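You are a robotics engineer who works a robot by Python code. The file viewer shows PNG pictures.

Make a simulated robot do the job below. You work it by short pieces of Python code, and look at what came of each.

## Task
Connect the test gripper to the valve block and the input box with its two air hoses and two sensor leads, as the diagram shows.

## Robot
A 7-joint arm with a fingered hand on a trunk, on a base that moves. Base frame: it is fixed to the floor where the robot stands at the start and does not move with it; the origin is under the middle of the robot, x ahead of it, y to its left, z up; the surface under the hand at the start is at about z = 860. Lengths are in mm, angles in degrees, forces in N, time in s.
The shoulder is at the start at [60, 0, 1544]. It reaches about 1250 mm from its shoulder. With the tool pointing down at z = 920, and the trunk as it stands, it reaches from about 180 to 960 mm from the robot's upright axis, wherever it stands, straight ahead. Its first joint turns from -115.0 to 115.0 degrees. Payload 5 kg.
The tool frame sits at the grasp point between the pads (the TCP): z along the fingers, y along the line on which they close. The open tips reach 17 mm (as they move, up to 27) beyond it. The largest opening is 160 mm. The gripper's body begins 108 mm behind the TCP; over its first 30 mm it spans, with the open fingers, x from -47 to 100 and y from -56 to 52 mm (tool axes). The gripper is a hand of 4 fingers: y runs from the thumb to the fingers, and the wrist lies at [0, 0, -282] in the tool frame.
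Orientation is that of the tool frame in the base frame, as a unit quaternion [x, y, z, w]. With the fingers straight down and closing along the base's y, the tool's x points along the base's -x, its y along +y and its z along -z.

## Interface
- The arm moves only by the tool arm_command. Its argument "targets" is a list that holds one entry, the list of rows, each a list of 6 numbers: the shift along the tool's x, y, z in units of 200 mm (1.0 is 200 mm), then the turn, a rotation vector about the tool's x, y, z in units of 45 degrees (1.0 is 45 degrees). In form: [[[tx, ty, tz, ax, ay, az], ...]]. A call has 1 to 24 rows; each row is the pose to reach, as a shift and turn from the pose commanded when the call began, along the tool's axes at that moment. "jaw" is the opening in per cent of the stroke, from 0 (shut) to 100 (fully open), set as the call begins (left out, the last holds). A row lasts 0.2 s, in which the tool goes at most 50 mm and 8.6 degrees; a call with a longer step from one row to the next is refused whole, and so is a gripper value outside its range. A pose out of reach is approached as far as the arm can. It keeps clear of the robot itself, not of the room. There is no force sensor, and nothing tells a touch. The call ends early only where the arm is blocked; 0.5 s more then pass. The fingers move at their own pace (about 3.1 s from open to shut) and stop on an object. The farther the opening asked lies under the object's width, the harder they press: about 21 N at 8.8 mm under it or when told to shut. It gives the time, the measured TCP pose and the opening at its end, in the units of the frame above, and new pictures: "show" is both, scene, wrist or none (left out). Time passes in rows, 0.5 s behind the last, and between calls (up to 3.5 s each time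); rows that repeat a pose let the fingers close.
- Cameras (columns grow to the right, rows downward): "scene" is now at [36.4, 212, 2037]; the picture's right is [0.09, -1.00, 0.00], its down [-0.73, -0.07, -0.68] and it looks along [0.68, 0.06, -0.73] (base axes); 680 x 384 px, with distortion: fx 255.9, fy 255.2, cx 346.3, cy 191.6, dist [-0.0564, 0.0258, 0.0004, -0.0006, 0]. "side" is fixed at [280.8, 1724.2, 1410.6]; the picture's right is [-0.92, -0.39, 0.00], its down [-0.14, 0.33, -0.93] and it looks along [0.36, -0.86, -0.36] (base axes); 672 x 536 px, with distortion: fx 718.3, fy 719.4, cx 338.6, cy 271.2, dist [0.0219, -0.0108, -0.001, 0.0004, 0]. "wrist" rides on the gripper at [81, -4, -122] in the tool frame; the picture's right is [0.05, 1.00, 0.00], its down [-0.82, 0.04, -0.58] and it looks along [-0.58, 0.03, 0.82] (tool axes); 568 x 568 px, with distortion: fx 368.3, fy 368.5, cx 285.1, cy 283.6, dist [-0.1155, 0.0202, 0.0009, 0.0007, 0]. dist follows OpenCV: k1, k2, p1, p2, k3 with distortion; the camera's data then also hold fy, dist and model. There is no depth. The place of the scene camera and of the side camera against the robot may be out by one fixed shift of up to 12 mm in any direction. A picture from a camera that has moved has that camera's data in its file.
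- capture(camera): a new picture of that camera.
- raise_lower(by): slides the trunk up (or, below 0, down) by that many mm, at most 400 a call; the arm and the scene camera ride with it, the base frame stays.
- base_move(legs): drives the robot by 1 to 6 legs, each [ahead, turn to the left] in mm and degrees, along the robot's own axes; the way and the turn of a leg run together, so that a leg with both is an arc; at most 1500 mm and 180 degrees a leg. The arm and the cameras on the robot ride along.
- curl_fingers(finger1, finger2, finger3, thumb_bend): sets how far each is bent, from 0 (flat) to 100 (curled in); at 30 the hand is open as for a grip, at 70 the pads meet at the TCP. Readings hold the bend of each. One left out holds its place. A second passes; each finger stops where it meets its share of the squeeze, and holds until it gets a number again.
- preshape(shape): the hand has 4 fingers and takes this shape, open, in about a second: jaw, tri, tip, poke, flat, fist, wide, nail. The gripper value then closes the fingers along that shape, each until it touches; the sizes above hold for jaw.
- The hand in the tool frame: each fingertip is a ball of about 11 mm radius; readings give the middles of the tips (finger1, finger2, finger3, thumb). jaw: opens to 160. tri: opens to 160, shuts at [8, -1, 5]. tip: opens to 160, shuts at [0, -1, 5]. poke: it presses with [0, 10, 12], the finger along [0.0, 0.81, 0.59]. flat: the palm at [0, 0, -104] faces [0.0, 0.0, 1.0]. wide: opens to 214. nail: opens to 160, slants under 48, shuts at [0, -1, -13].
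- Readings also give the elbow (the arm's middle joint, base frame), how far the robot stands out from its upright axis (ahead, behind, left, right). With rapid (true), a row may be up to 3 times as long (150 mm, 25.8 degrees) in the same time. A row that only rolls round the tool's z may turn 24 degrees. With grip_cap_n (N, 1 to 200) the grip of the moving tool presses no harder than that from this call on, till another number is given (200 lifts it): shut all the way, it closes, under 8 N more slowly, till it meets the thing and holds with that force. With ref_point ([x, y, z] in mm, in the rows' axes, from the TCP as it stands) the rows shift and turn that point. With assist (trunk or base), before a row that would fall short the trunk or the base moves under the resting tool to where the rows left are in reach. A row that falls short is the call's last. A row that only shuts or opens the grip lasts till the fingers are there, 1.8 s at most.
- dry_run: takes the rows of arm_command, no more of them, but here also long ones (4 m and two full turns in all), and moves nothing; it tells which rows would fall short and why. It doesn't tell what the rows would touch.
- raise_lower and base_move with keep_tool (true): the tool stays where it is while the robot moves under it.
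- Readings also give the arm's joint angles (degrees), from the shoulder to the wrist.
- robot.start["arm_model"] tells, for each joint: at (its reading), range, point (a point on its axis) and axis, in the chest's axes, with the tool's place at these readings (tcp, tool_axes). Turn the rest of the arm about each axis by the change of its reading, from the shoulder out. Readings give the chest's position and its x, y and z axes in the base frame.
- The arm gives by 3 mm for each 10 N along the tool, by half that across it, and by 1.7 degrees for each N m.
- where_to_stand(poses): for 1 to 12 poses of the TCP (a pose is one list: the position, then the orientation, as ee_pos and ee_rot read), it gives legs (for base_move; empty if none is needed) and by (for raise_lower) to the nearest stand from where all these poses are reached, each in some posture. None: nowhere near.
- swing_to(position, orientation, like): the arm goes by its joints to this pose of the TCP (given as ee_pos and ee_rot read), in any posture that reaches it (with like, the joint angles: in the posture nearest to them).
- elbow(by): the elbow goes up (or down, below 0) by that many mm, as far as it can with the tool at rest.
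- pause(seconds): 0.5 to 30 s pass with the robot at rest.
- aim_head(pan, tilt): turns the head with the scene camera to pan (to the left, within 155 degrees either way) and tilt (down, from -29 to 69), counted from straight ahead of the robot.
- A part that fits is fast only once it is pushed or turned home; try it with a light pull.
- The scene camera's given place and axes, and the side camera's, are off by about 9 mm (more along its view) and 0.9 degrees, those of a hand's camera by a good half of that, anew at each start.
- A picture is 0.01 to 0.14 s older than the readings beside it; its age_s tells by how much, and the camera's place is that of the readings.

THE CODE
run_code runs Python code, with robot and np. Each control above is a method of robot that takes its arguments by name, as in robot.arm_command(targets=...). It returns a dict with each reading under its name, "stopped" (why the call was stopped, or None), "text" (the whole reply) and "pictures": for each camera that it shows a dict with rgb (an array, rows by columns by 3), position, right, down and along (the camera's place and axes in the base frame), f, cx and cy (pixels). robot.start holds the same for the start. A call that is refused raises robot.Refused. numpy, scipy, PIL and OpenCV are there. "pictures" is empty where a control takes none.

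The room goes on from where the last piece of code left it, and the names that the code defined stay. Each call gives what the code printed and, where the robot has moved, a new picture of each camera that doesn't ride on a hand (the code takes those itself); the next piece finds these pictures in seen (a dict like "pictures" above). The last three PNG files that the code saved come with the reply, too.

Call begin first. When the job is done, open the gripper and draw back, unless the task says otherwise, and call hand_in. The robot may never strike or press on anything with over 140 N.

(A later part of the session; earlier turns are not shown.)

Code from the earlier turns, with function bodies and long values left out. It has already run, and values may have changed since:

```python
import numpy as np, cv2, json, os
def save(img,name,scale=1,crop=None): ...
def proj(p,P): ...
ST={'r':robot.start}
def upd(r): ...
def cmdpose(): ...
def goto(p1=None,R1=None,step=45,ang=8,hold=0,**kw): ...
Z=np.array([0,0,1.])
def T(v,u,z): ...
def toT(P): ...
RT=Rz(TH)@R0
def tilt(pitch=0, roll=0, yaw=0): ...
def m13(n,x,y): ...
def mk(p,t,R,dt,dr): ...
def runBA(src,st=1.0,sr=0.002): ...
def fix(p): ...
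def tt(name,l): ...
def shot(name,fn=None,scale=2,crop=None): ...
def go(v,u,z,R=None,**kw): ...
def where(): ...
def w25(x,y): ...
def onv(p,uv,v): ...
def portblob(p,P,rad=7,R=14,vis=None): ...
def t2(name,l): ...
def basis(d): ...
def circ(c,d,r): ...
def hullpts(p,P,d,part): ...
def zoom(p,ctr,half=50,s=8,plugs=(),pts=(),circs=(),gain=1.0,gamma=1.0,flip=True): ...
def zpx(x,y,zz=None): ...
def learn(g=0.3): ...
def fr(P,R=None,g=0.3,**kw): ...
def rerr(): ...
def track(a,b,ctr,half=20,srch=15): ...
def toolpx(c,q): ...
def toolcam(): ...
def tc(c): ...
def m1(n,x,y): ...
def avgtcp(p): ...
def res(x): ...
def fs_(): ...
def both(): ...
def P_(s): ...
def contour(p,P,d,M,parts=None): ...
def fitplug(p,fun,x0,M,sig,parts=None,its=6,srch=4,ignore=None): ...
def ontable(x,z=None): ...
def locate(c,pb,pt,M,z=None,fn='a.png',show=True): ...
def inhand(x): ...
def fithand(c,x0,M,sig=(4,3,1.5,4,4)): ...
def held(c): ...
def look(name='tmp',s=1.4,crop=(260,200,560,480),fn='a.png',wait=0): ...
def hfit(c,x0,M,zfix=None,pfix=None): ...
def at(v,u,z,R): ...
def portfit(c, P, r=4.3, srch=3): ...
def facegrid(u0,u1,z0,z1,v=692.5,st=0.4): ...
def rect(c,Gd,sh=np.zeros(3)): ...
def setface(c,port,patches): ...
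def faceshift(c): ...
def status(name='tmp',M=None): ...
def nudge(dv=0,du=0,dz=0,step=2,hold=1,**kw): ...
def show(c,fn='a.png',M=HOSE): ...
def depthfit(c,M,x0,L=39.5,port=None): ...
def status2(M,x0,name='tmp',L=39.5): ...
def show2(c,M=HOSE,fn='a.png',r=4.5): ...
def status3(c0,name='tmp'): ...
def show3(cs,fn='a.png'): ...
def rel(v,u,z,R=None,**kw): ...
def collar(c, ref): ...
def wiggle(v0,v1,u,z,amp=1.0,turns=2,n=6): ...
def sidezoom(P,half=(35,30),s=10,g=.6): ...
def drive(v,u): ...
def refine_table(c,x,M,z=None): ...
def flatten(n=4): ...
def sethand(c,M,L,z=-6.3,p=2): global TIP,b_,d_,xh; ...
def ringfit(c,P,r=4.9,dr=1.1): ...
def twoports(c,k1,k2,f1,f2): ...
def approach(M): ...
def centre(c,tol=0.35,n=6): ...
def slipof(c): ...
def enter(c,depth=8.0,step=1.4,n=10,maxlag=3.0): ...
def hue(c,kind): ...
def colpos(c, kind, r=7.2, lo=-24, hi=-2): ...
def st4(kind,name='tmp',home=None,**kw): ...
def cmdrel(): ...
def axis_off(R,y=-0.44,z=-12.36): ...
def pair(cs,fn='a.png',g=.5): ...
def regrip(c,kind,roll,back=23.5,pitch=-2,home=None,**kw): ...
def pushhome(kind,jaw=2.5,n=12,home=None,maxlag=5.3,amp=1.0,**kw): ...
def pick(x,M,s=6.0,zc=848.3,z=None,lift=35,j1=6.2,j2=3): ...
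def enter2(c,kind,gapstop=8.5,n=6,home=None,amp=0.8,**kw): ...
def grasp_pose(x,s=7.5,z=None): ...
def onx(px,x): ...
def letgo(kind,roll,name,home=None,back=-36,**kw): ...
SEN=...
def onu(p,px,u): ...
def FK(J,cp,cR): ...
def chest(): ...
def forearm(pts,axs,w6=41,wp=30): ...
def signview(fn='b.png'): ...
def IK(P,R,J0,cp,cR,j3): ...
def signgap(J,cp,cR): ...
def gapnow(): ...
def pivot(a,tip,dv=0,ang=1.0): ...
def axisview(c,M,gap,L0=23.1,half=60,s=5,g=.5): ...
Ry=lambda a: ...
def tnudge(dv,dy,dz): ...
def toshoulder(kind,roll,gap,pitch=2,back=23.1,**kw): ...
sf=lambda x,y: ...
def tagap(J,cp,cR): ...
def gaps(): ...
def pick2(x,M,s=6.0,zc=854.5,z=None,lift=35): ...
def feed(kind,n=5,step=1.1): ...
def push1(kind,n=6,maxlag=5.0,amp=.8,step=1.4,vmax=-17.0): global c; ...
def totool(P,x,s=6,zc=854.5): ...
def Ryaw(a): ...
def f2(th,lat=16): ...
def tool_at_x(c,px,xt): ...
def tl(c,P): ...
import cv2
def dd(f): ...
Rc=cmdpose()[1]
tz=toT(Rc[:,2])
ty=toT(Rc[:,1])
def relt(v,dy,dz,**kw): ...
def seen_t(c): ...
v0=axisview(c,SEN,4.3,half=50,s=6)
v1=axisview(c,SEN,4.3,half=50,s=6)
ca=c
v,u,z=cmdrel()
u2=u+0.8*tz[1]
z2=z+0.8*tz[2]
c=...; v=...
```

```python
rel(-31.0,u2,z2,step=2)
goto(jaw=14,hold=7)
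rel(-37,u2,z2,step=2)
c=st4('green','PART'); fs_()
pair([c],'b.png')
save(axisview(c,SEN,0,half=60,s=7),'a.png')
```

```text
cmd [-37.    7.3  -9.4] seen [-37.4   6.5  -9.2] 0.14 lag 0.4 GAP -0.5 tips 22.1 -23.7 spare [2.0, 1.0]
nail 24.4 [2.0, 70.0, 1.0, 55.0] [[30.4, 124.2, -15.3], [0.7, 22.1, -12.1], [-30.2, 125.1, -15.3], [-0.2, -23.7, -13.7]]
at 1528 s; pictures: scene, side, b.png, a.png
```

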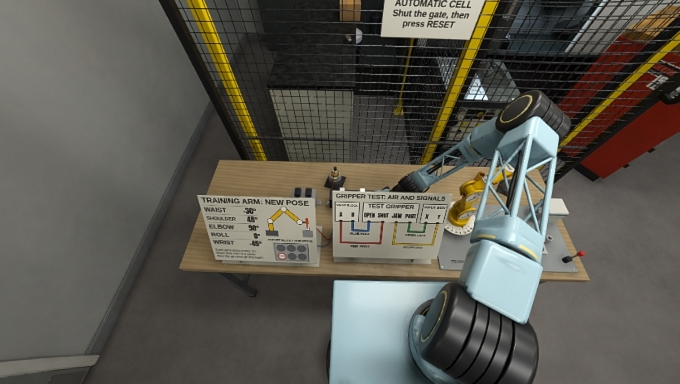

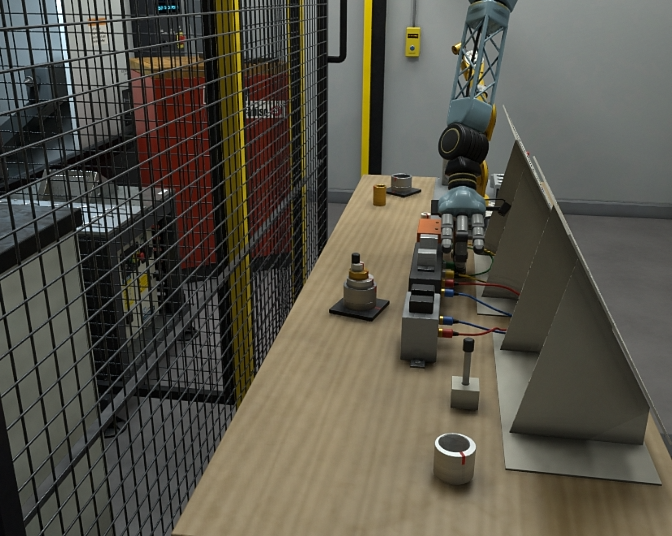

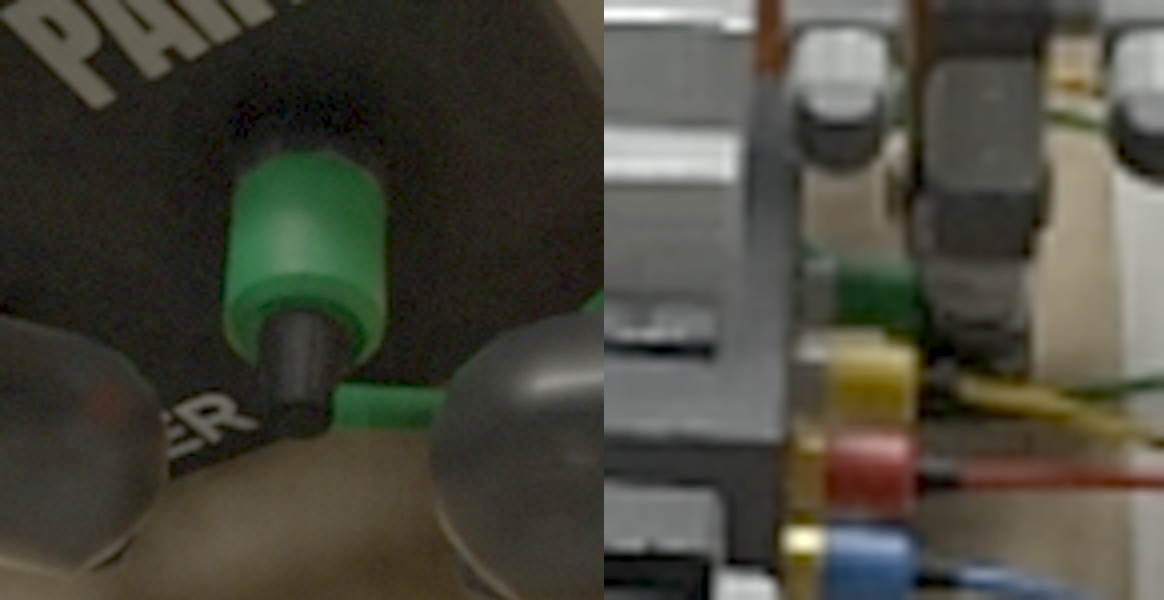

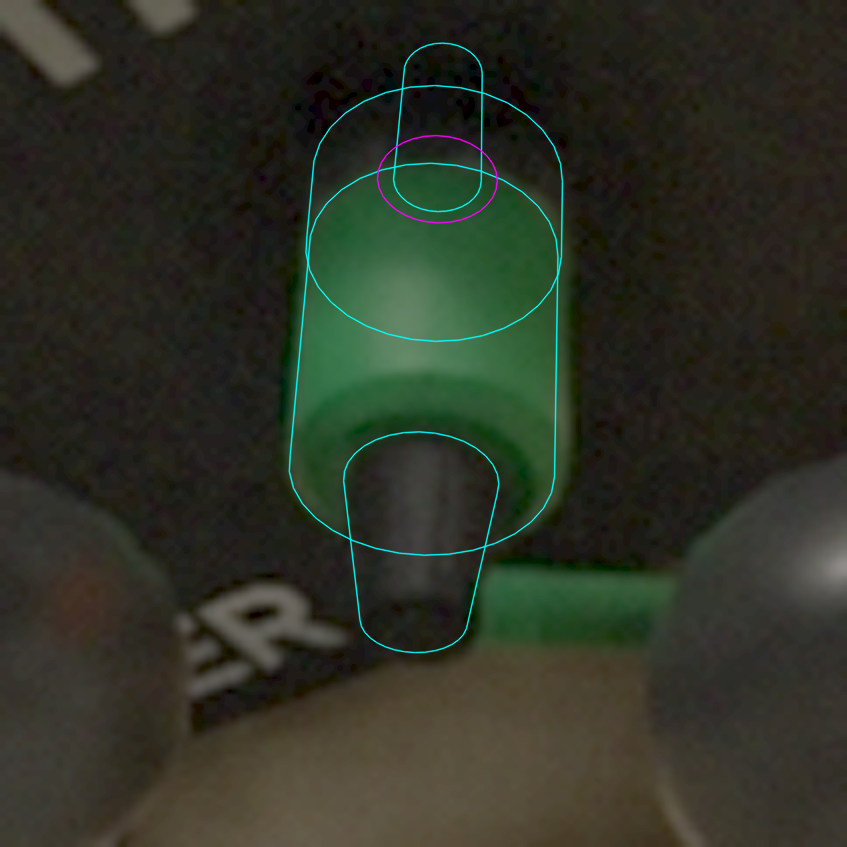

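```python
rel(-38,u2-22*tz[1],z2-22*tz[2],step=4); gaps()
c=look('g2p',fn='b.png')
rel(-36,u2-22*tz[1]+8,z2-22*tz[2]+50,step=8); gaps()
c=look('g2q',fn='a.png')
```

```text
sign 27.9 train 100 J [30.4, 76.9, 27.0, 107.3, 25.3, 13.4, -135.5] chest z 1469.3
held [4.2, 8.0, 0.47]
T [655.2 187.  898.9] err [ 0.7  0.  -0.5] J [30.4, 76.9, 27.0, 107.3, 25.3, 13.4, -135.5] elbowT [ 561.4 -156.3 1545.2] w 24.4 t 1529.1
sign 51.2 train 132 J [29.7, 71.4, 27.7, 111.1, 27.8, 14.2, -134.7] chest z 1472.3
held [-6.17, -8.0, 0.09]
T [654.7 195.8 951.4] err [-1.8  0.8  2. ] J [29.7, 71.4, 27.7, 111.1, 27.8, 14.2, -134.7] elbowT [ 556.8 -145.9 1594.2] w 24.4 t 1530.9
at 1531 s; pictures: scene, side, b.png, a.png
```

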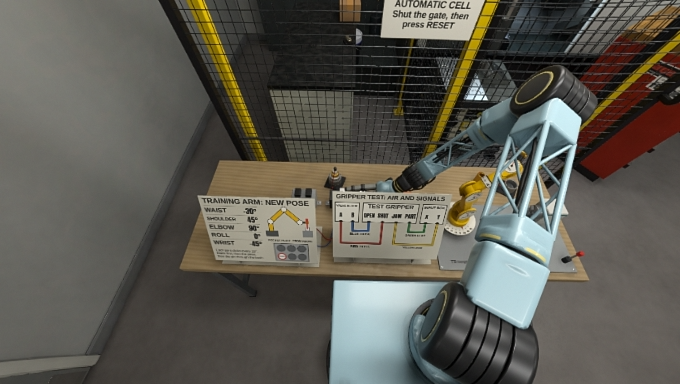

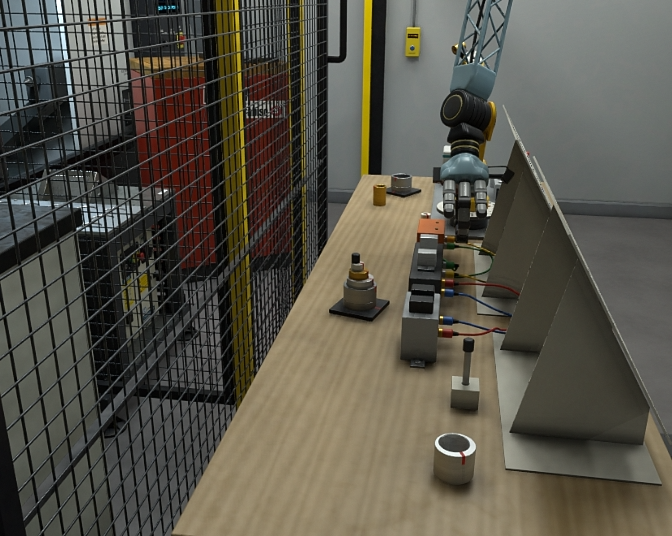

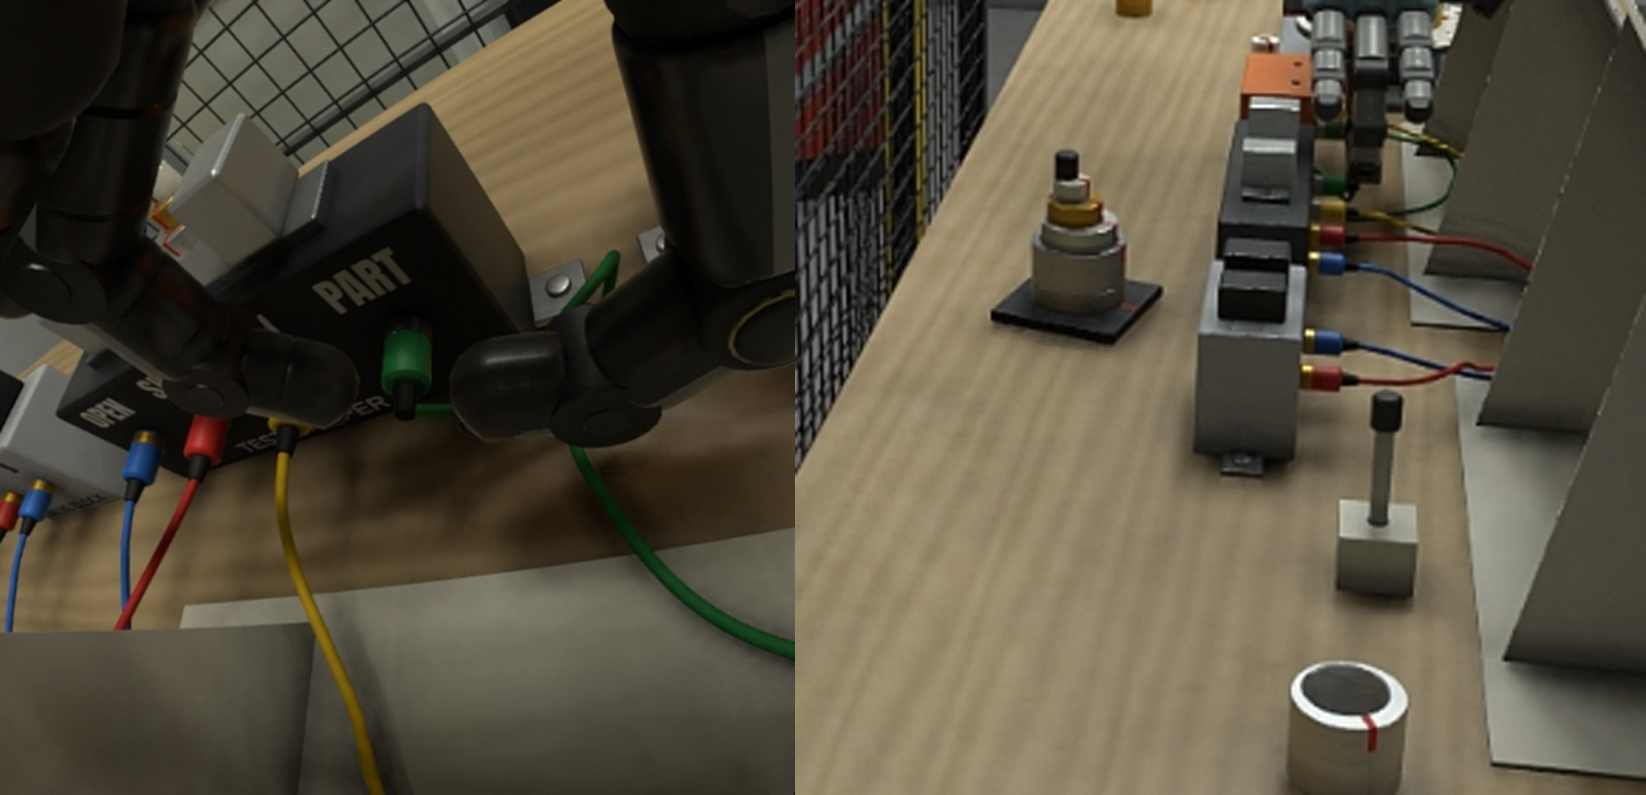

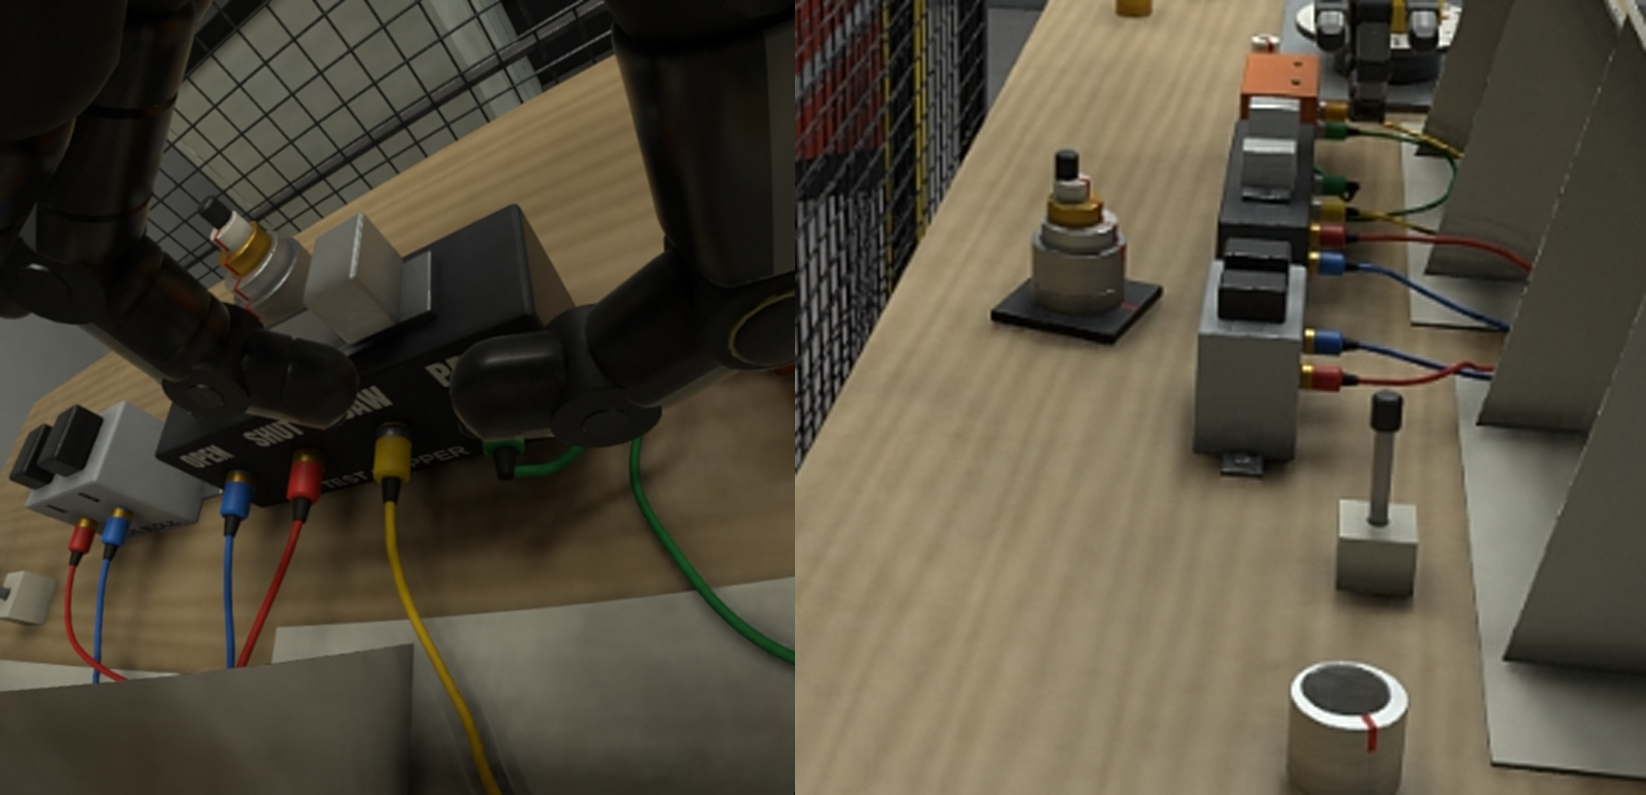

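```python
fr(T(680,196,1005),tilt(8,33),step=10,ang=3)
fr(T(750,170,1060),tilt(12,0),step=14,ang=4); gaps()
goto(jaw=70,hold=10)
fr(T(745,120,1040),tilt(18,0),step=12,ang=3); gaps()
c1=shot('fin1','a.png',scale=2)
fr(T(745,400,1050),tilt(18,0),step=18,ang=3); gaps()
c2=shot('fin2','b.png',scale=2)
```

```text
sign 260.0 train 289 J [-13.7, 55.5, -8.7, 96.8, 13.8, 40.6, -92.7] chest z 1472.3
sign 260.1 train 247 J [-9.8, 59.4, -9.5, 92.3, 13.1, 47.4, -96.0] chest z 1472.2
sign 253.8 train 510 J [-28.1, 63.5, -6.4, 79.5, 16.1, 54.8, -76.3] chest z 1472.8
at 1545 s; pictures: scene, side, a.png, b.png
```

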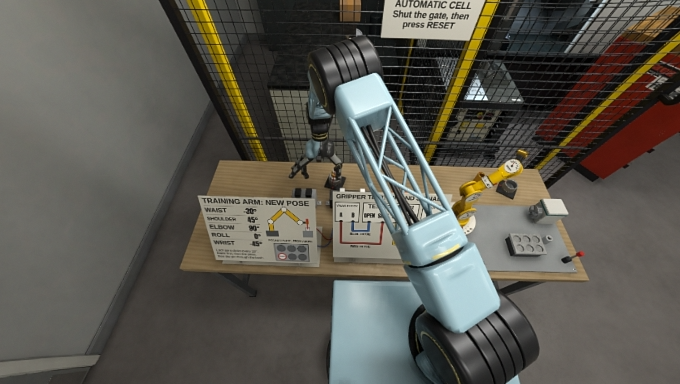

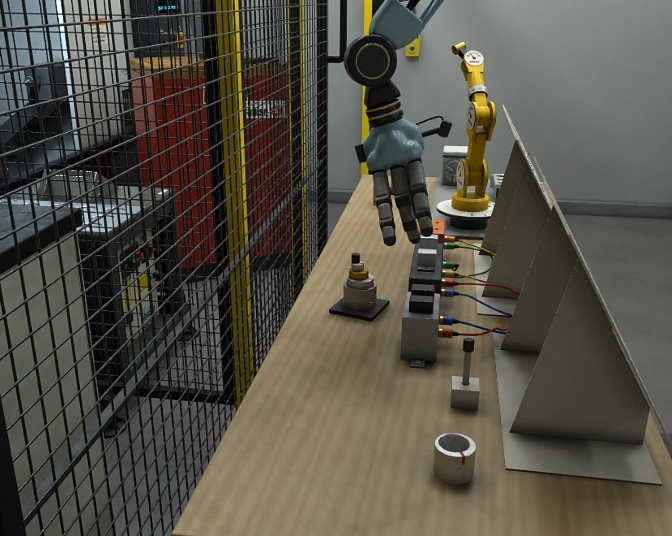

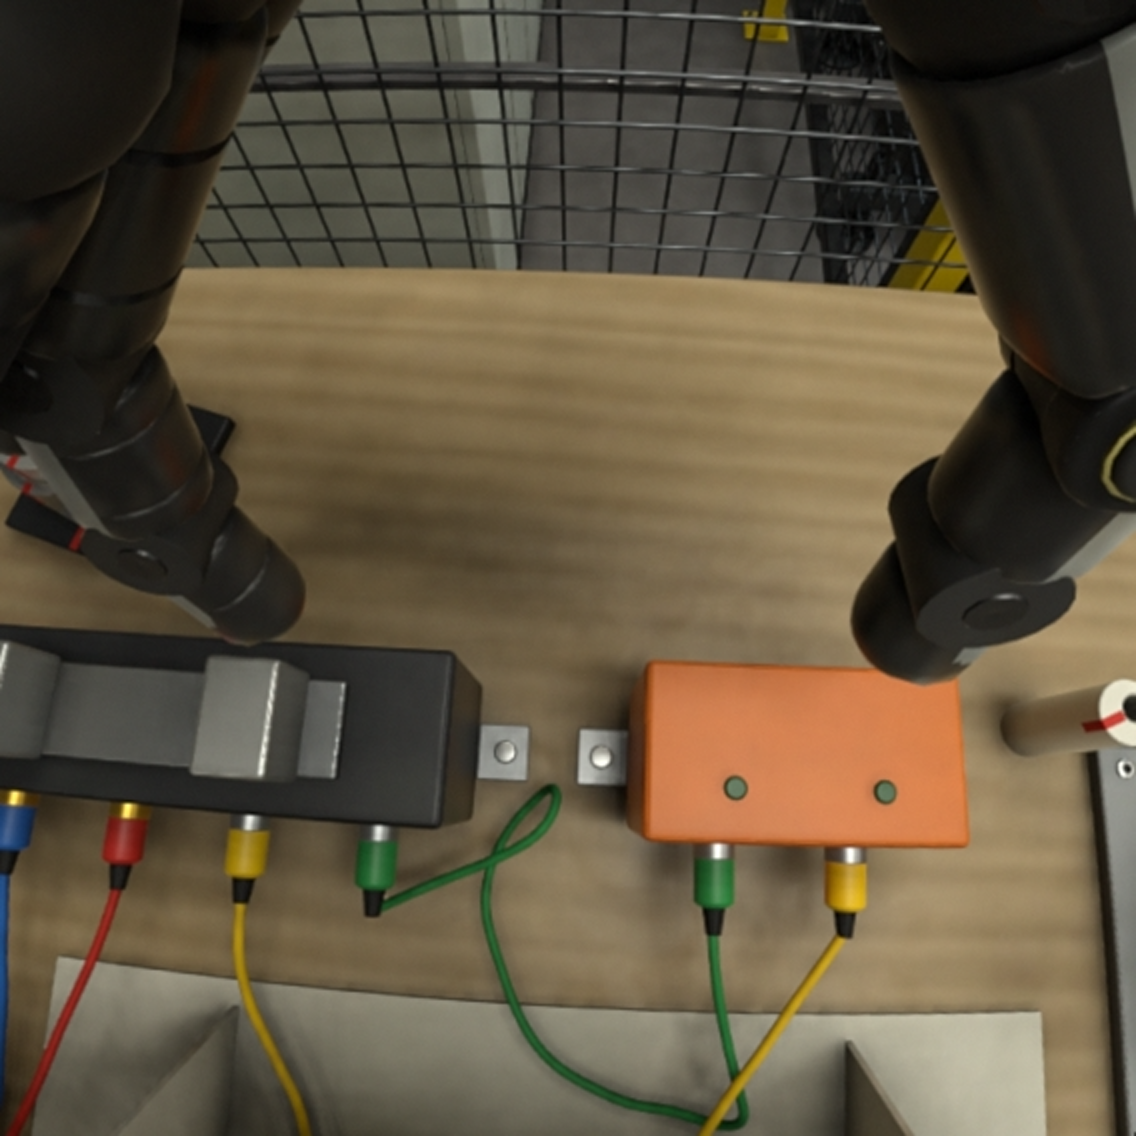

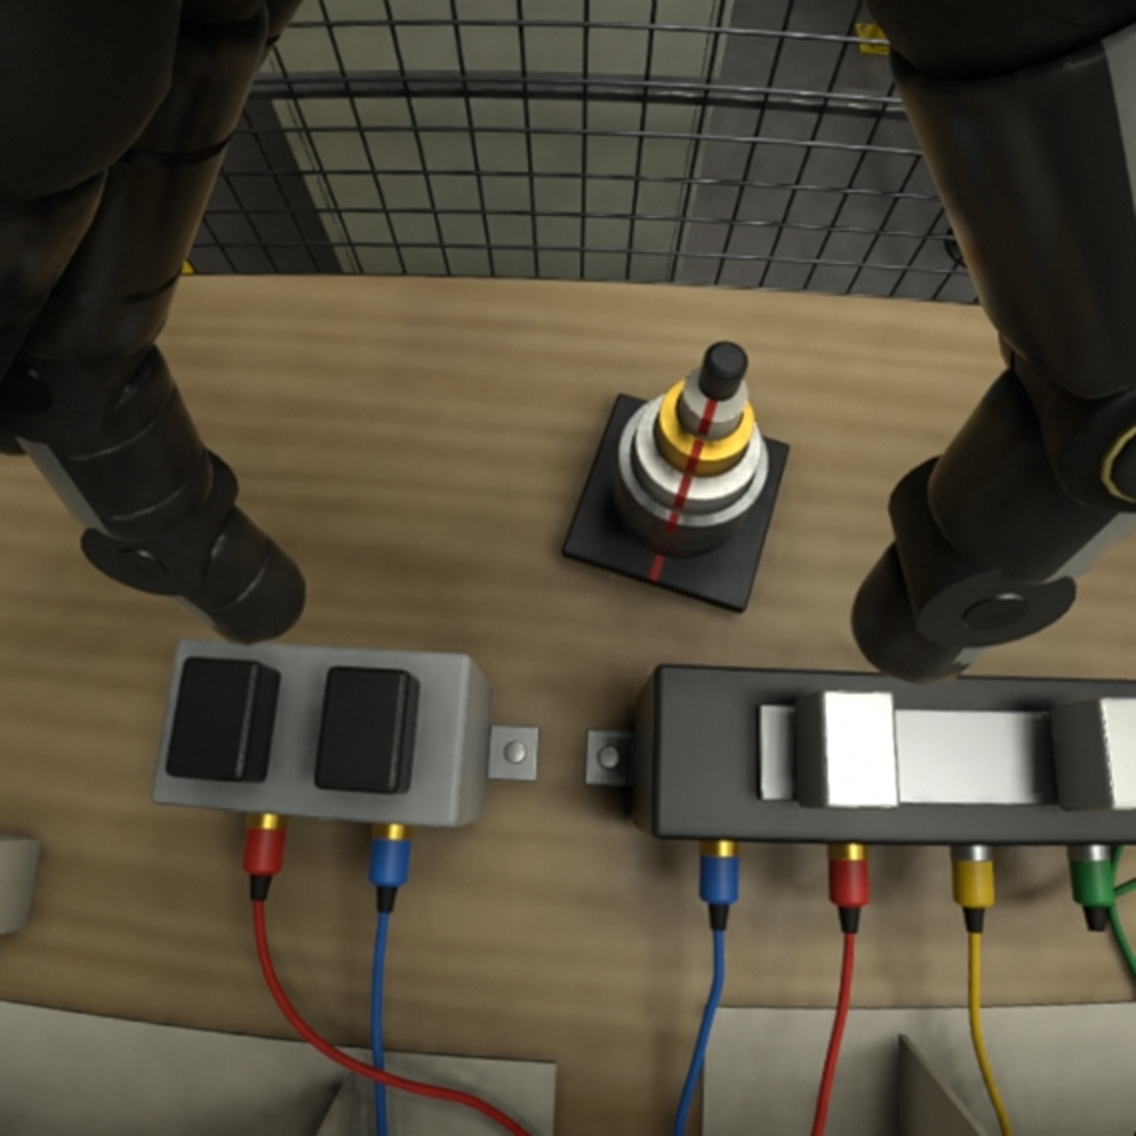

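```python
rows=[]
for uu,names in ((490,['A','B']),(316,['OPEN','SHUT']),(216,['JAW','PART']),(45,['X','Y'])):
    fr(T(726,uu,1025),tilt(18,0),step=20,ang=3)
    cc=shot('chk%d'%uu,'c.png',scale=1)
    print(uu,'cam',toT(np.array(cc['position'])))
    P=T(682,uu,891); px=np.ravel(proj(cc,P))
    im=cc['rgb']; x0,y0=int(round(px[0])),int(round(px[1]))
    cr=im[max(0,y0-34):y0+34,x0-66:x0+66][::-1,::-1]
    cr=cv2.resize(np.ascontiguousarray(cr),(792,408),interpolation=cv2.INTER_CUBIC)
    rows.append((255*(cr/255.)**.7).astype(np.uint8))
save(np.vstack([np.hstack(rows[:2]),np.hstack(rows[2:])]),'a.png')
gaps()
```

```text
490 cam [ 687.6  488.6 1159.9]
316 cam [ 689.4  314.6 1159.7]
216 cam [ 687.5  214.  1161.1]
45 cam [ 689.5   44.1 1161. ]
sign 236.6 train 174 J [-4.5, 59.9, -10.2, 94.9, 12.0, 44.4, -101.3] chest z 1471.7
at 1552 s; pictures: scene, side, c.png, a.png
```

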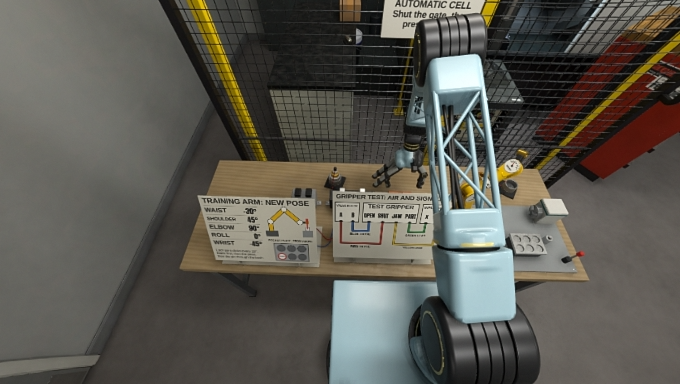

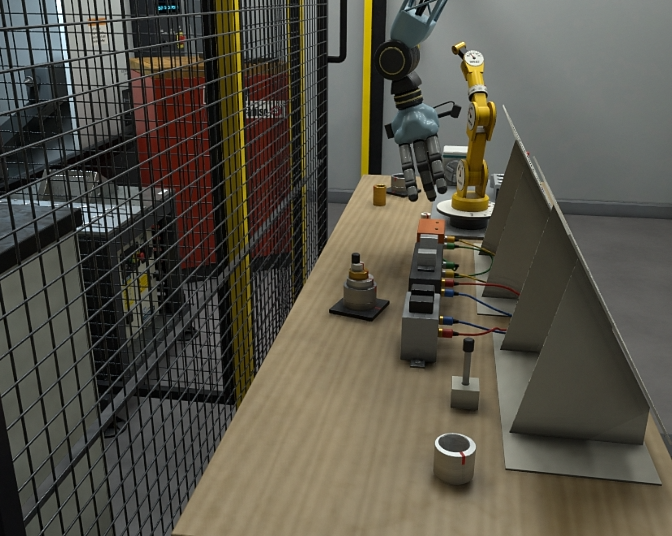

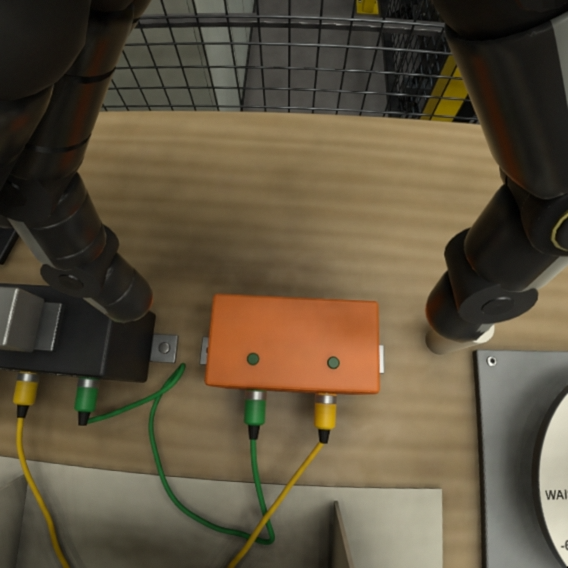

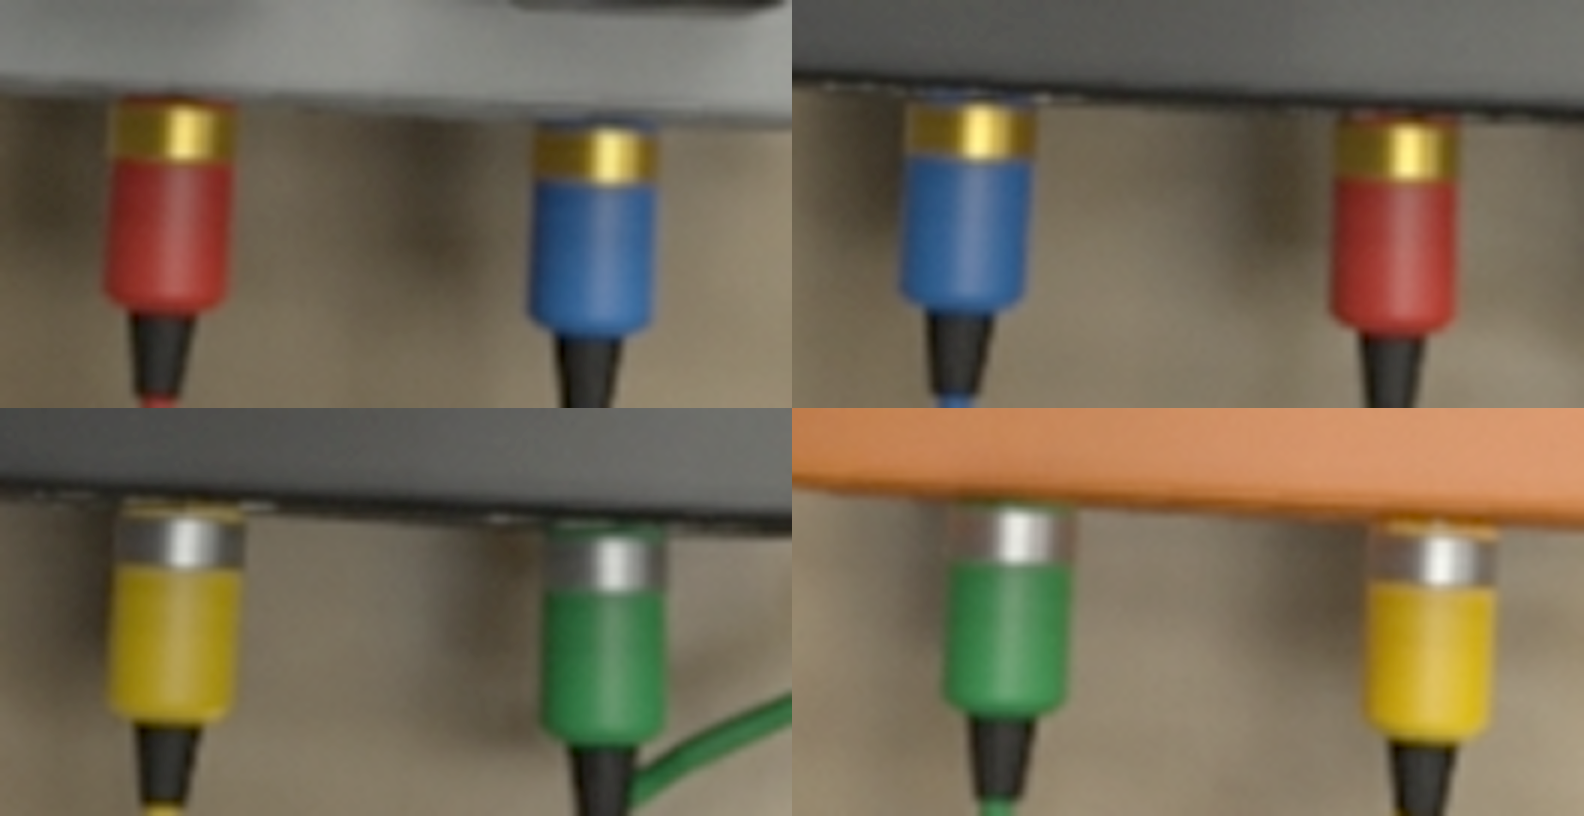

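```python
fr(T(760,80,1120),tilt(6,0),step=20,ang=4)
goto(jaw=100,hold=8)
fr(T(730,20,1300),RT,step=25,ang=4); gaps(); where()
upd(robot.pause(seconds=3))
s_end=robot.capture(camera='side')['pictures']['side']['rgb']
sc_end=robot.capture(camera='scene')['pictures']['scene']['rgb']
st=robot.start['pictures']; print(st.keys())
if 'side' in st:
    save(np.hstack([st['side']['rgb'][20:520,300:672],s_end[20:520,300:672]]),'a.png',scale=2)
from PIL import Image
Image.fromarray(sc_end[180:275,320:460]).resize((1260,855),Image.LANCZOS).save('b.png')
```

```text
sign 428.1 train 226 J [-5.4, 27.9, -13.9, 110.9, 10.0, 42.4, -103.9] chest z 1472.0
T [ 727.3   20.5 1299.3] err [-1.9  0.3 -0.5] J [-5.4, 27.9, -13.9, 110.9, 10.0, 42.4, -103.9] elbowT [ 394.7   94.8 1893.4] w 159.7 t 1559.1
dict_keys(['scene', 'wrist', 'side'])
at 1562 s; pictures: scene, side, a.png, b.png
```

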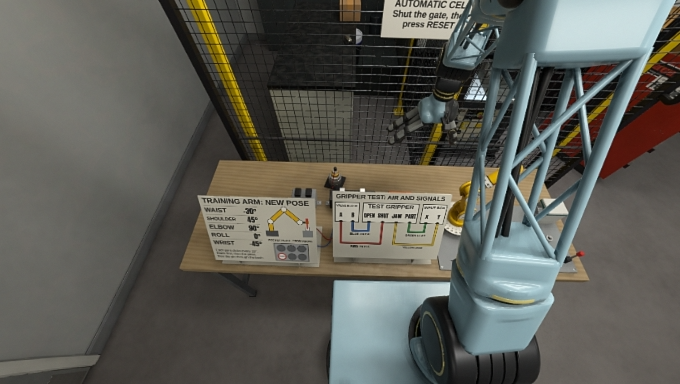

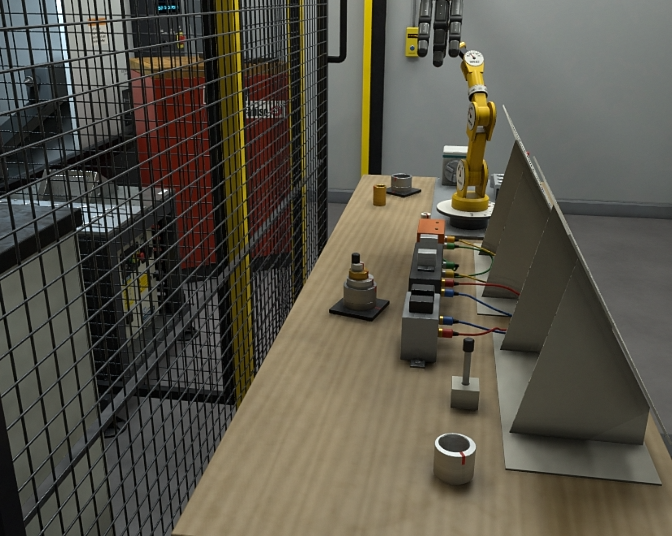

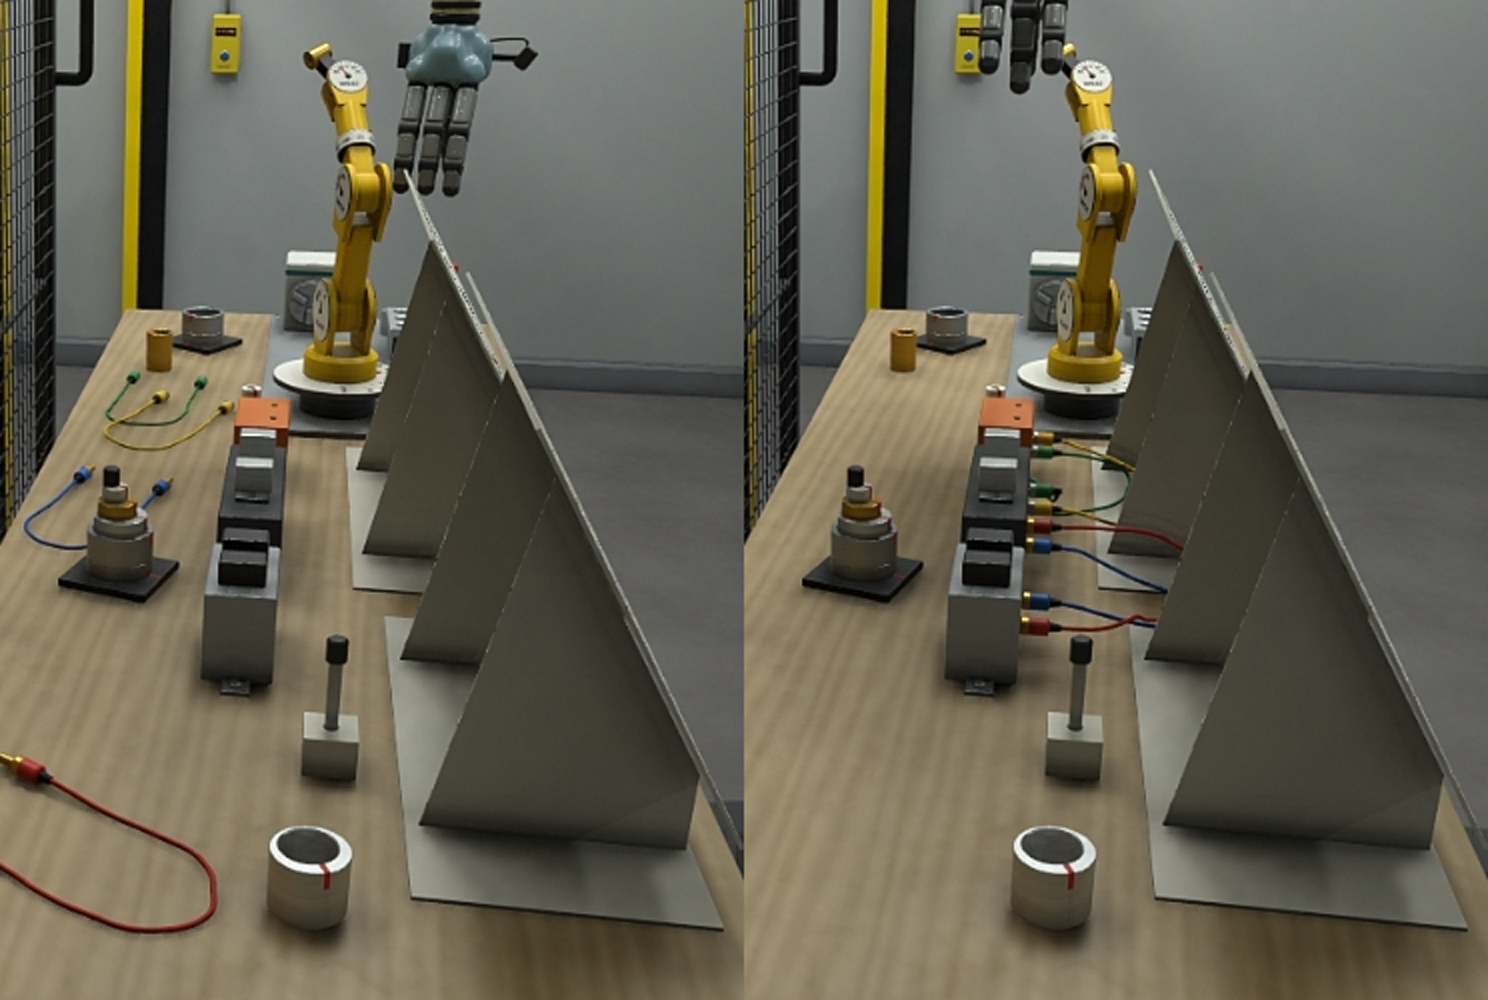

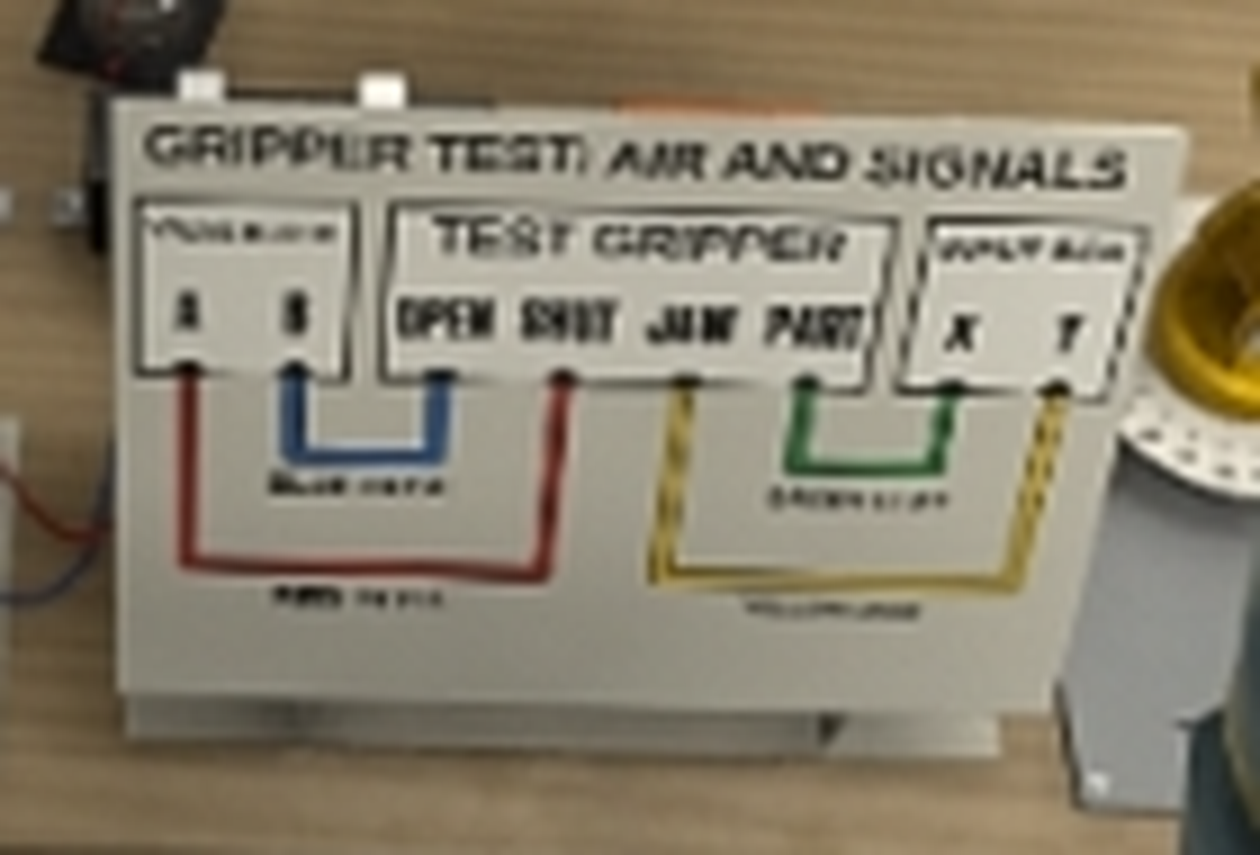

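Request:
hand_in()

```text
Handed in.
```

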